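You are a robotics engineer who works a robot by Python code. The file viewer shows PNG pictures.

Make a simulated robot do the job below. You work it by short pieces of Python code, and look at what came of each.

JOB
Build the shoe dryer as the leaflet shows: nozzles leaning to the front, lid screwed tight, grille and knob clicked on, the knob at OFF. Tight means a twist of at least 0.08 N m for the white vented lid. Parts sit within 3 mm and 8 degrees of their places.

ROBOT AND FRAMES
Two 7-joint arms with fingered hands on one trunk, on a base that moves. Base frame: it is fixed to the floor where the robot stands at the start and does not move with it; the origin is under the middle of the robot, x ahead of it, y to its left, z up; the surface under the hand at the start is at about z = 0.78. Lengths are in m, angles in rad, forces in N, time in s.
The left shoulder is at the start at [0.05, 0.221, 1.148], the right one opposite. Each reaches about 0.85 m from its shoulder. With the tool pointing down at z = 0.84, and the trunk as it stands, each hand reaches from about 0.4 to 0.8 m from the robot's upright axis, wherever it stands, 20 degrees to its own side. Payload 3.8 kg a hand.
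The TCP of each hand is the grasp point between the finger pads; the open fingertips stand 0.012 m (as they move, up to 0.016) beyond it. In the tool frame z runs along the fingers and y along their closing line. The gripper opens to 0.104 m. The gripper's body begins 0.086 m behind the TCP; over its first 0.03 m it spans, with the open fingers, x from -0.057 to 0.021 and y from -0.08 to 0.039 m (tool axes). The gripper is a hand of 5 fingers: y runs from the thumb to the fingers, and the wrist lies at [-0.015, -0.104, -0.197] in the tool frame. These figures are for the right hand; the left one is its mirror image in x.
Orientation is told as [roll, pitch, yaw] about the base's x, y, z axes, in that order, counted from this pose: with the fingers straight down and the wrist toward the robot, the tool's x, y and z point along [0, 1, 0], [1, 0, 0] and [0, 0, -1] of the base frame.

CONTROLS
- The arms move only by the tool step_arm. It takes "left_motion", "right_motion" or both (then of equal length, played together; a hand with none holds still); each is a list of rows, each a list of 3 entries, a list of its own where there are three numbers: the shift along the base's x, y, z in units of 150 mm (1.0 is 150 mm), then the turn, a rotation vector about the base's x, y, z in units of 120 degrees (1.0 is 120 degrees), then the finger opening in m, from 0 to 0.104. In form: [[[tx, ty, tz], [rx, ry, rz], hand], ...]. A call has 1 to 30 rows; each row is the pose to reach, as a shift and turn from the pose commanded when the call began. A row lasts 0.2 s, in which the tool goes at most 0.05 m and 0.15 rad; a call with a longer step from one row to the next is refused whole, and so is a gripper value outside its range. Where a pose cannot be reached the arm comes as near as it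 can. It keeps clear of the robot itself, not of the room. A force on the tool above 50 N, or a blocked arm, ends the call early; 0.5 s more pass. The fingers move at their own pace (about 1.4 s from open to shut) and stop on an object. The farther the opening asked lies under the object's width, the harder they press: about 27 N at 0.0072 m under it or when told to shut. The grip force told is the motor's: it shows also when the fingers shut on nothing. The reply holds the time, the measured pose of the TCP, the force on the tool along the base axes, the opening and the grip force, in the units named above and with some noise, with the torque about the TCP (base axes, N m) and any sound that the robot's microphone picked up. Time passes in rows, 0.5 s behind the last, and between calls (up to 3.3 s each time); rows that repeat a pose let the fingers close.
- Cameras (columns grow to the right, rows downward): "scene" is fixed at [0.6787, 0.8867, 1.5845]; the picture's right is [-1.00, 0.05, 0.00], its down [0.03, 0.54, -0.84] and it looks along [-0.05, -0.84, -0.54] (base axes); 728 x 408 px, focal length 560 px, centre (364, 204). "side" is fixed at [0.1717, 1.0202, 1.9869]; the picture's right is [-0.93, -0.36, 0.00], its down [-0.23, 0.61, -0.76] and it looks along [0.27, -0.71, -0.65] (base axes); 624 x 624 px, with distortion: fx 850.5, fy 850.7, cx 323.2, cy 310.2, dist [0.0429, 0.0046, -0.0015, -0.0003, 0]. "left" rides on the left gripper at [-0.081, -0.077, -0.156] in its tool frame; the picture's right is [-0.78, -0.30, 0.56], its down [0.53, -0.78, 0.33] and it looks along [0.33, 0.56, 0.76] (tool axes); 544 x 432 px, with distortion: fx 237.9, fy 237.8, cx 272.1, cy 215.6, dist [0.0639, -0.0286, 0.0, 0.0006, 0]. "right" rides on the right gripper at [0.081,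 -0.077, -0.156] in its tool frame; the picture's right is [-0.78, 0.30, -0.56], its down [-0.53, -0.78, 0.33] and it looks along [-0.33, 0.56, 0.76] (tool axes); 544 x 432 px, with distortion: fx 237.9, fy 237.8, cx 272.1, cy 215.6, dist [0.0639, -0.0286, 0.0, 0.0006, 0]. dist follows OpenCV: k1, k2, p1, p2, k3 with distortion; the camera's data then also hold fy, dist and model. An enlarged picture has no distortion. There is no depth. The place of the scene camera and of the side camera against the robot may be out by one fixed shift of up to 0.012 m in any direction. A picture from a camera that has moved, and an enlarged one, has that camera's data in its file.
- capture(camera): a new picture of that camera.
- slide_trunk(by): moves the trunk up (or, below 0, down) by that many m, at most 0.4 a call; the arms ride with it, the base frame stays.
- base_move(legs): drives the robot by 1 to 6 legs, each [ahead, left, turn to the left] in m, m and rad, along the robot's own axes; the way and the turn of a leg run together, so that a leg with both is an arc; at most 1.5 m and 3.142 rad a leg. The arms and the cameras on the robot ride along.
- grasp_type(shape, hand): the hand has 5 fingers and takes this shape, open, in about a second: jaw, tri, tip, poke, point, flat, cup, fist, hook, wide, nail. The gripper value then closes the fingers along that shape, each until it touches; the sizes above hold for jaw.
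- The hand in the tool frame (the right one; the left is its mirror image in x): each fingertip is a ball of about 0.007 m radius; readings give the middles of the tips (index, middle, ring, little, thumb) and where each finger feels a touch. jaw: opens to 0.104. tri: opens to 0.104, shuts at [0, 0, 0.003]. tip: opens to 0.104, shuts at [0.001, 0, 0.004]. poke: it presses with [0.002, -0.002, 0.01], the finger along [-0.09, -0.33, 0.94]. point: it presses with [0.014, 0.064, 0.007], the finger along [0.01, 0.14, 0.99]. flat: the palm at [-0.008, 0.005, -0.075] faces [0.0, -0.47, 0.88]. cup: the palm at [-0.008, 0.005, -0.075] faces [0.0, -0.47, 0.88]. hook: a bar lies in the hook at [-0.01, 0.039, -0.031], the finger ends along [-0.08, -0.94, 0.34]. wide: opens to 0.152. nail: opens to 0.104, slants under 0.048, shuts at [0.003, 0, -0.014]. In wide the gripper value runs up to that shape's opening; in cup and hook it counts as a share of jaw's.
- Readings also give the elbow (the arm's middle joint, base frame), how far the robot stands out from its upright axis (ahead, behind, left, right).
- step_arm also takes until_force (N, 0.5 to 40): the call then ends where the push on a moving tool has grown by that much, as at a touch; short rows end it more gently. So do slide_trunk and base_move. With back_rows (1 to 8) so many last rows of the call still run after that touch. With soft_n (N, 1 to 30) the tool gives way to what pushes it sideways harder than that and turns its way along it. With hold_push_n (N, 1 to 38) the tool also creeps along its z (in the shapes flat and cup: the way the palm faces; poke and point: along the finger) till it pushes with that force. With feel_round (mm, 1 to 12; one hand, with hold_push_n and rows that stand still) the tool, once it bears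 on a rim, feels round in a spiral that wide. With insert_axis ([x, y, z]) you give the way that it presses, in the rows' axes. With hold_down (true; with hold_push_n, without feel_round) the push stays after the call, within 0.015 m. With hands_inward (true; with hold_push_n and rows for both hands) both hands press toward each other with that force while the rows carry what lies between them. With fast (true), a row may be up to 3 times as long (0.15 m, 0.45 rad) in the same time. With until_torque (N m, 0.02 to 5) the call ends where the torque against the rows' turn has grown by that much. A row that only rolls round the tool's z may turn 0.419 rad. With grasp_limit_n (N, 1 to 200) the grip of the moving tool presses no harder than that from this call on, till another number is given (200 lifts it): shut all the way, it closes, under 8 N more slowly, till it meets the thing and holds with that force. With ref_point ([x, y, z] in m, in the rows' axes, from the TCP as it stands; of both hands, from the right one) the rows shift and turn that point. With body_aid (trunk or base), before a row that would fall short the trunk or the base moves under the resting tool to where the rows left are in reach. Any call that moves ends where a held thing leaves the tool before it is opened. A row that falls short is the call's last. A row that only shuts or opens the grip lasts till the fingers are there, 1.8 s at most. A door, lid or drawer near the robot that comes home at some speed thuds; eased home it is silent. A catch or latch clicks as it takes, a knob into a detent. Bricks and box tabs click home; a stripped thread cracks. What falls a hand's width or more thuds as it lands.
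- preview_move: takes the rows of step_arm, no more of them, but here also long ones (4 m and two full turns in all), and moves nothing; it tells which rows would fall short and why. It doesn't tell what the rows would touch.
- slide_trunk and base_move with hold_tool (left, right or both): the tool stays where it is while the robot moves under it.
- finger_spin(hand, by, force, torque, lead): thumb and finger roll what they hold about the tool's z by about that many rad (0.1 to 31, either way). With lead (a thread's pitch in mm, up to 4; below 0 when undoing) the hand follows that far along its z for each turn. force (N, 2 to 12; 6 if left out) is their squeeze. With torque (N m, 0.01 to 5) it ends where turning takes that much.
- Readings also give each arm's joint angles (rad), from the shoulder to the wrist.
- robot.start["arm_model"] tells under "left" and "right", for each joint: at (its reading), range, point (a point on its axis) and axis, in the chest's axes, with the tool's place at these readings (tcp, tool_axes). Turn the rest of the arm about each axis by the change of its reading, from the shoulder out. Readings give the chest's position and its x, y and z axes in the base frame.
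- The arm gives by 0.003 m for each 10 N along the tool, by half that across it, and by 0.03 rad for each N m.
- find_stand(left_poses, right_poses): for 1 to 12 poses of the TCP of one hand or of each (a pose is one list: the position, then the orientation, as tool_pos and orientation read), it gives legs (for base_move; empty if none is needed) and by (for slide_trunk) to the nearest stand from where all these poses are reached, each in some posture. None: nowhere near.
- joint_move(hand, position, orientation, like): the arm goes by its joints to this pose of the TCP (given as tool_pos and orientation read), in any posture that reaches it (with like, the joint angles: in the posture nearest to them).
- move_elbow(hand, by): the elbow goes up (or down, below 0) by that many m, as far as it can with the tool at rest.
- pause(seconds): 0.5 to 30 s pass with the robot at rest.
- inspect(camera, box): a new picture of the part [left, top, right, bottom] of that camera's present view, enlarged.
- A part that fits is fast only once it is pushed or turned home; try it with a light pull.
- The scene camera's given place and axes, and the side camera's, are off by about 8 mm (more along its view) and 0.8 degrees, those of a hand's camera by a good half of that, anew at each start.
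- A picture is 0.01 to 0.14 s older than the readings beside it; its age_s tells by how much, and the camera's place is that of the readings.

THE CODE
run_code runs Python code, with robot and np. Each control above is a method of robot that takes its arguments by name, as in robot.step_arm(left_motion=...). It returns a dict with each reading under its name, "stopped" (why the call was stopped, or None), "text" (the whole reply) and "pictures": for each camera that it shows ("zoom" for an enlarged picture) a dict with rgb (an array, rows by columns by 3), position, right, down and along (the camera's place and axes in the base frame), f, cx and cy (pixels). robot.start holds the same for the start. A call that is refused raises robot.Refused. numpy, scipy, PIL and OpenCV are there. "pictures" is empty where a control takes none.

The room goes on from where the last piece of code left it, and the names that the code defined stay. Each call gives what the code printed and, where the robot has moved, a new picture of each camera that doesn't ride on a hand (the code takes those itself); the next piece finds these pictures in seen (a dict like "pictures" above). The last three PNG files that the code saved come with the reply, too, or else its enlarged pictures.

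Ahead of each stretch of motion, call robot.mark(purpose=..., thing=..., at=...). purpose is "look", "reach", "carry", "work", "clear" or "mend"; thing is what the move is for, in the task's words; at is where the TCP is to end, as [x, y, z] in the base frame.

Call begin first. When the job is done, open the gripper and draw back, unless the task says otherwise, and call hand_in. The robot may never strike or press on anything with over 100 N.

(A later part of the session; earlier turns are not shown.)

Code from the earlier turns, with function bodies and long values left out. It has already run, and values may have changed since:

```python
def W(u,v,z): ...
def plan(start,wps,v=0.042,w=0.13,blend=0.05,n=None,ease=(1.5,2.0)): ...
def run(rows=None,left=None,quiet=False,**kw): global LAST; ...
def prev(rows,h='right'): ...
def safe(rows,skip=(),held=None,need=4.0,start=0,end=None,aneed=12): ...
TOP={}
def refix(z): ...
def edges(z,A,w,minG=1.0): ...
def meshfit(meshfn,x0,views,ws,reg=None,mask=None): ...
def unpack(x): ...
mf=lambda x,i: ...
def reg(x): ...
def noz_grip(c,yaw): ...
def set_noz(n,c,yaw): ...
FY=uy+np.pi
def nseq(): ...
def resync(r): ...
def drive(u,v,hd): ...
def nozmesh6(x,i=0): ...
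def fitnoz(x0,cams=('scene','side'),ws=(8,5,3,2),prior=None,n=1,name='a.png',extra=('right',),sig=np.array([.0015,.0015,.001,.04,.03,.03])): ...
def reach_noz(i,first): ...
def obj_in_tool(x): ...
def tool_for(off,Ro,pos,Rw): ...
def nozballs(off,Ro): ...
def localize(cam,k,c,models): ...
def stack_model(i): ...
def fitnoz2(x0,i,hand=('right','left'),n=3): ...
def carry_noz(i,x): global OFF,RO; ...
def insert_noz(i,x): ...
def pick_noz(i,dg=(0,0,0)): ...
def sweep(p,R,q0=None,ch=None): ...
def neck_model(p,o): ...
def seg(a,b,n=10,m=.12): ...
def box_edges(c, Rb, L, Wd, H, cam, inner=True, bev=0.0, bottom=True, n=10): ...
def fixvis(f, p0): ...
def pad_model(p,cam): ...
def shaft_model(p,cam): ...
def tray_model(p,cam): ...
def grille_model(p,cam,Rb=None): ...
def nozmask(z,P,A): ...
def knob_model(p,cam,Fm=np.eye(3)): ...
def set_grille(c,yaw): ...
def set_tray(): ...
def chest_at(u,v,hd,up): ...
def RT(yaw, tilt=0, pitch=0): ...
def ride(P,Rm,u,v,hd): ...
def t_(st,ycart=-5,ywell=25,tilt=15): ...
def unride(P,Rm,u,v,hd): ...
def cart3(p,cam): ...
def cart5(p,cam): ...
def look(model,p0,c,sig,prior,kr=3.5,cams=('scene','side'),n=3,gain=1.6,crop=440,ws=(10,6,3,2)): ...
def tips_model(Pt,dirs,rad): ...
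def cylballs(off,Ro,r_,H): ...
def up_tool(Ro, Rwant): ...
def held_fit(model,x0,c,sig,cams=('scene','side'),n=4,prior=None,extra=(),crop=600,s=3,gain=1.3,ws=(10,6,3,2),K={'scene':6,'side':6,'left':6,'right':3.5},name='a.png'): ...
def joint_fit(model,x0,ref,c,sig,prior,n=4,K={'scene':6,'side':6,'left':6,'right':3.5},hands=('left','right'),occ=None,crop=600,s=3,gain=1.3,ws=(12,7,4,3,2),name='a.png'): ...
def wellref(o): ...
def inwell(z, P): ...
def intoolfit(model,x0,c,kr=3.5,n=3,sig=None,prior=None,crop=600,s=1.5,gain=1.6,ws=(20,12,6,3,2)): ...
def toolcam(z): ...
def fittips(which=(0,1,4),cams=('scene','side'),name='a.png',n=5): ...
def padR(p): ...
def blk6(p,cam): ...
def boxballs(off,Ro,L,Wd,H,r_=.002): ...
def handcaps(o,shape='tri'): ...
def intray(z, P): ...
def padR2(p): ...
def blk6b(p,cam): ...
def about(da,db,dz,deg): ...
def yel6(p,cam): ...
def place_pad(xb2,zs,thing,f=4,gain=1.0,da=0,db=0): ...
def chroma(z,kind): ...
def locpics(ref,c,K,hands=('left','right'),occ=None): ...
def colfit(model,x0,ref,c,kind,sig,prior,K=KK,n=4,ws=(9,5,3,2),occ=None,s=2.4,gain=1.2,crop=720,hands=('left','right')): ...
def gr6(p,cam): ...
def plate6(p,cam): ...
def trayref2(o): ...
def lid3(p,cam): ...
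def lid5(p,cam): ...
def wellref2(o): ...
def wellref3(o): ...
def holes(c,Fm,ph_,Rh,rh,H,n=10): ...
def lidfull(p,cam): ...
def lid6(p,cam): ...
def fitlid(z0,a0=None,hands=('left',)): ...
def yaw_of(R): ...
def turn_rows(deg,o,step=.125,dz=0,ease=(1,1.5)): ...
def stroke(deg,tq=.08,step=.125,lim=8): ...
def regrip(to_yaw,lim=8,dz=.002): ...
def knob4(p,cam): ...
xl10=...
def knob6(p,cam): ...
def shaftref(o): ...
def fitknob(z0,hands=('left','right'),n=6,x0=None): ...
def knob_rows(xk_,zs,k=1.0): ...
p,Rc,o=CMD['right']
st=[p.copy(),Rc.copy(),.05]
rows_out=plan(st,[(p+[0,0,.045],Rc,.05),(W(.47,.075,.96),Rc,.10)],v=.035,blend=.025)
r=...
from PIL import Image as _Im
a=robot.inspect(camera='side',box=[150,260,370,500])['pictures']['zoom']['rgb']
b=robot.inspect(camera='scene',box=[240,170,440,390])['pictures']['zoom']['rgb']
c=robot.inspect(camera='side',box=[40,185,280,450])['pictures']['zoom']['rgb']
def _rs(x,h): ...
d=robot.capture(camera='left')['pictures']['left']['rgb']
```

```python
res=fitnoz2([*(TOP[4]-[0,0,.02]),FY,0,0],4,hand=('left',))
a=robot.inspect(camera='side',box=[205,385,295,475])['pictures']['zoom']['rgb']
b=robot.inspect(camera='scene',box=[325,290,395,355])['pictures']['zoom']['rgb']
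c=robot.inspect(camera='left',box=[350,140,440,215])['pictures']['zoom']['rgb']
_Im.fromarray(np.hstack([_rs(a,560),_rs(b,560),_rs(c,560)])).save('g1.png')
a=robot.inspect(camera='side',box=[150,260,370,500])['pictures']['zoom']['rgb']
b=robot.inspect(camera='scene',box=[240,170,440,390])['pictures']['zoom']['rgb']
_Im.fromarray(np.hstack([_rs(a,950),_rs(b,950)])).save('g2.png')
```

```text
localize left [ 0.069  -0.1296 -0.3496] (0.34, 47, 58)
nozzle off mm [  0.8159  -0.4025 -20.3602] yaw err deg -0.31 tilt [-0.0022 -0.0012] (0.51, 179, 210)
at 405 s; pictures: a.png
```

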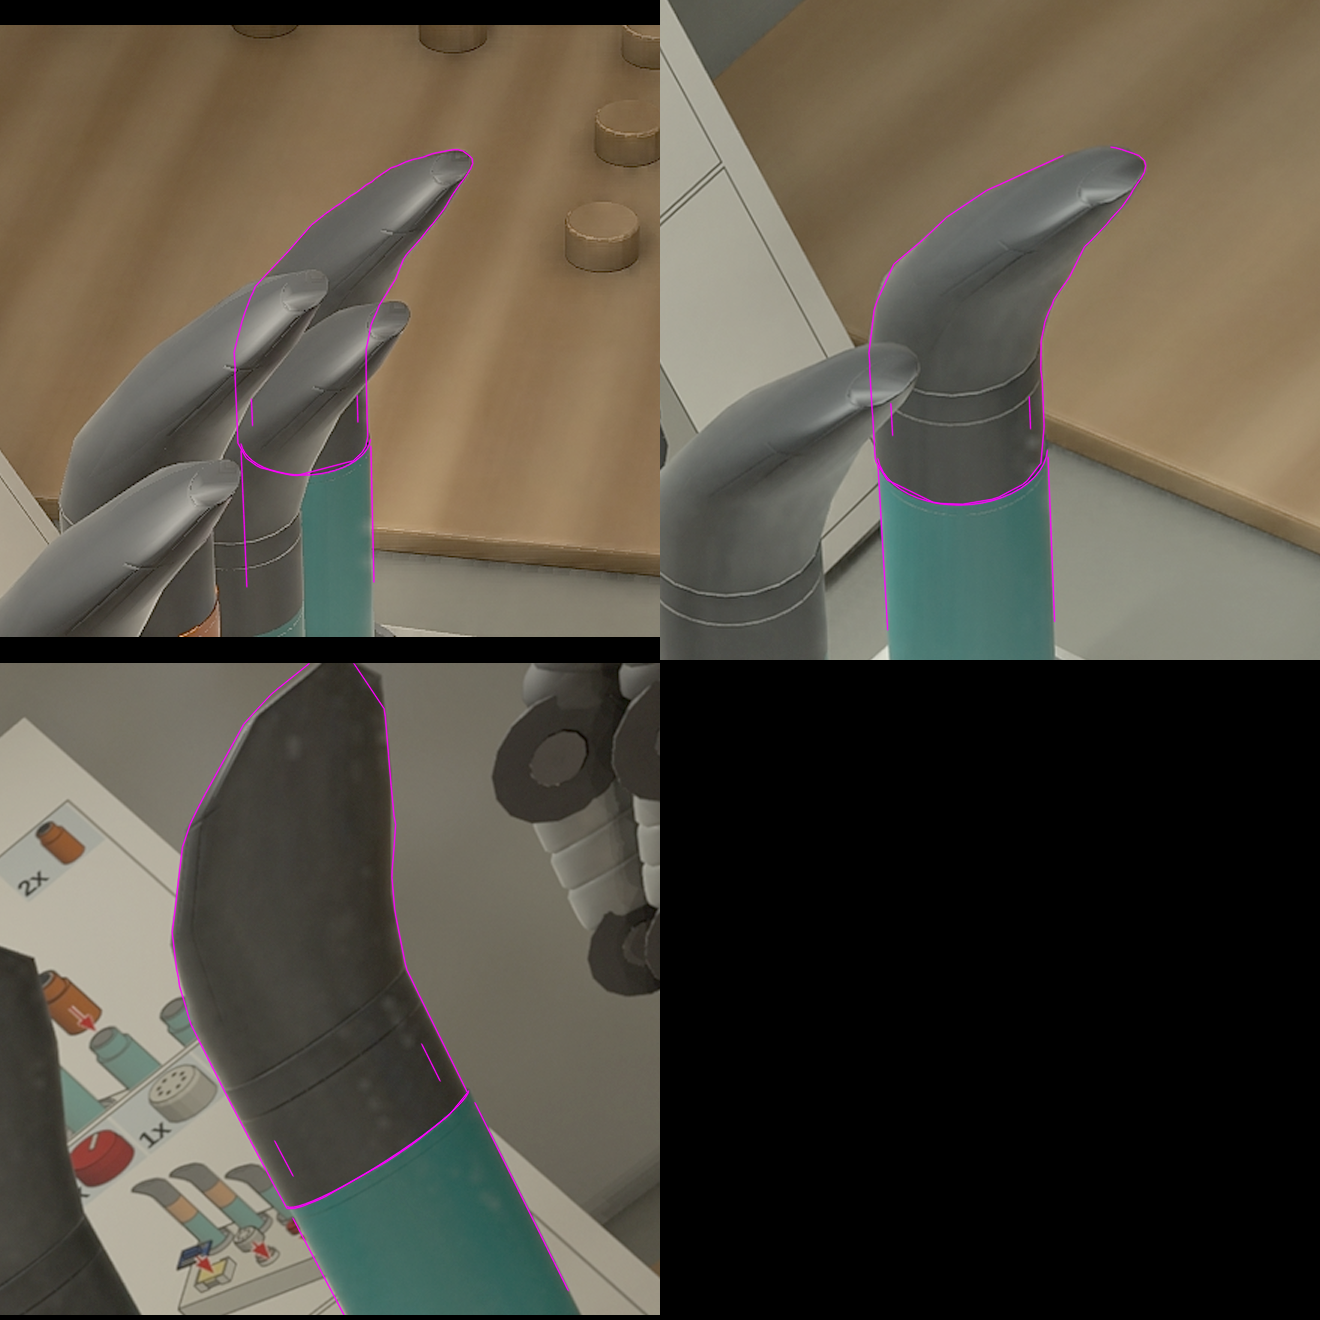

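```python
a=robot.inspect(camera='side',box=[205,385,295,475])['pictures']['zoom']['rgb']
b=robot.inspect(camera='scene',box=[325,290,395,355])['pictures']['zoom']['rgb']
c=robot.inspect(camera='left',box=[350,140,440,215])['pictures']['zoom']['rgb']
im=np.hstack([_rs(a,480),_rs(b,480),_rs(c,480)]); print(im.shape)
_Im.fromarray(im).save('a.png')
a=robot.inspect(camera='side',box=[150,260,370,500])['pictures']['zoom']['rgb']
b=robot.inspect(camera='scene',box=[240,170,440,390])['pictures']['zoom']['rgb']
im=np.hstack([_rs(a,800),_rs(b,800)]); print(im.shape)
_Im.fromarray(im).save('b.png')
```

```text
(480, 1936, 3)
(800, 2227, 3)
at 405 s; pictures: a.png
```

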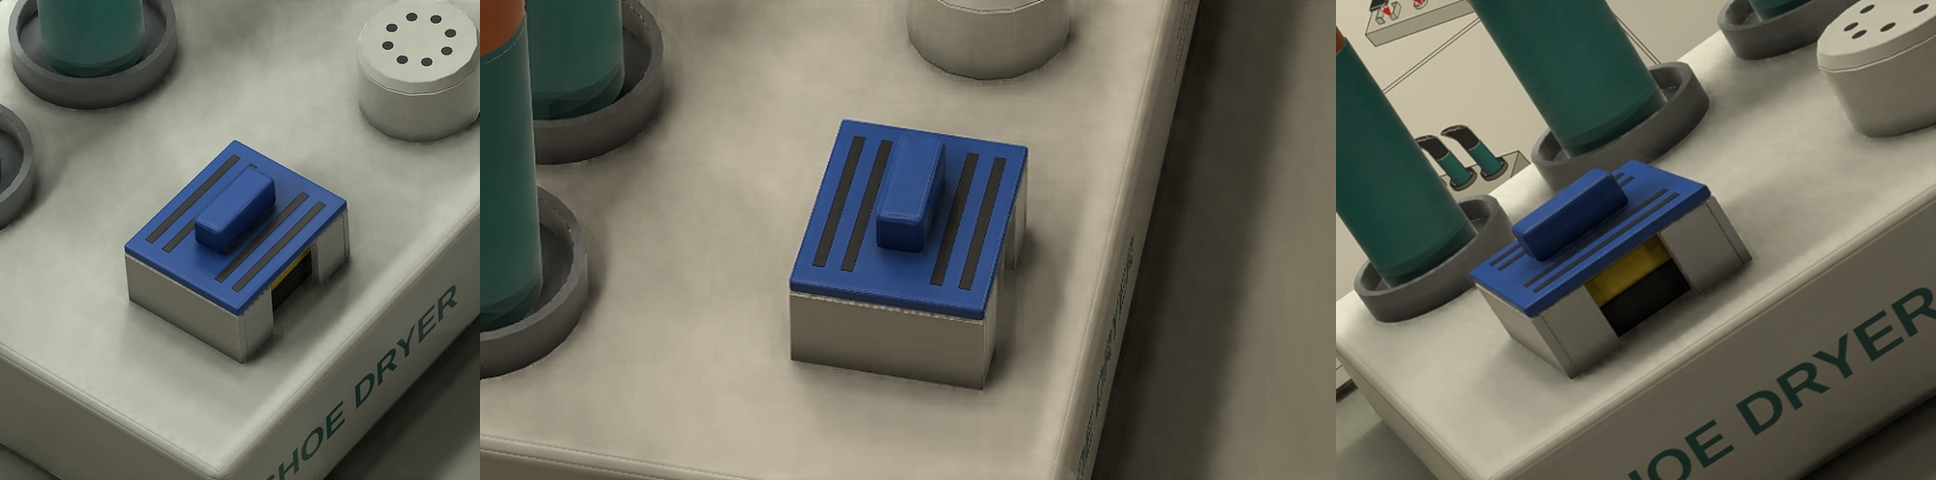

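Request:
hand_in()

```text
Handed in.
```

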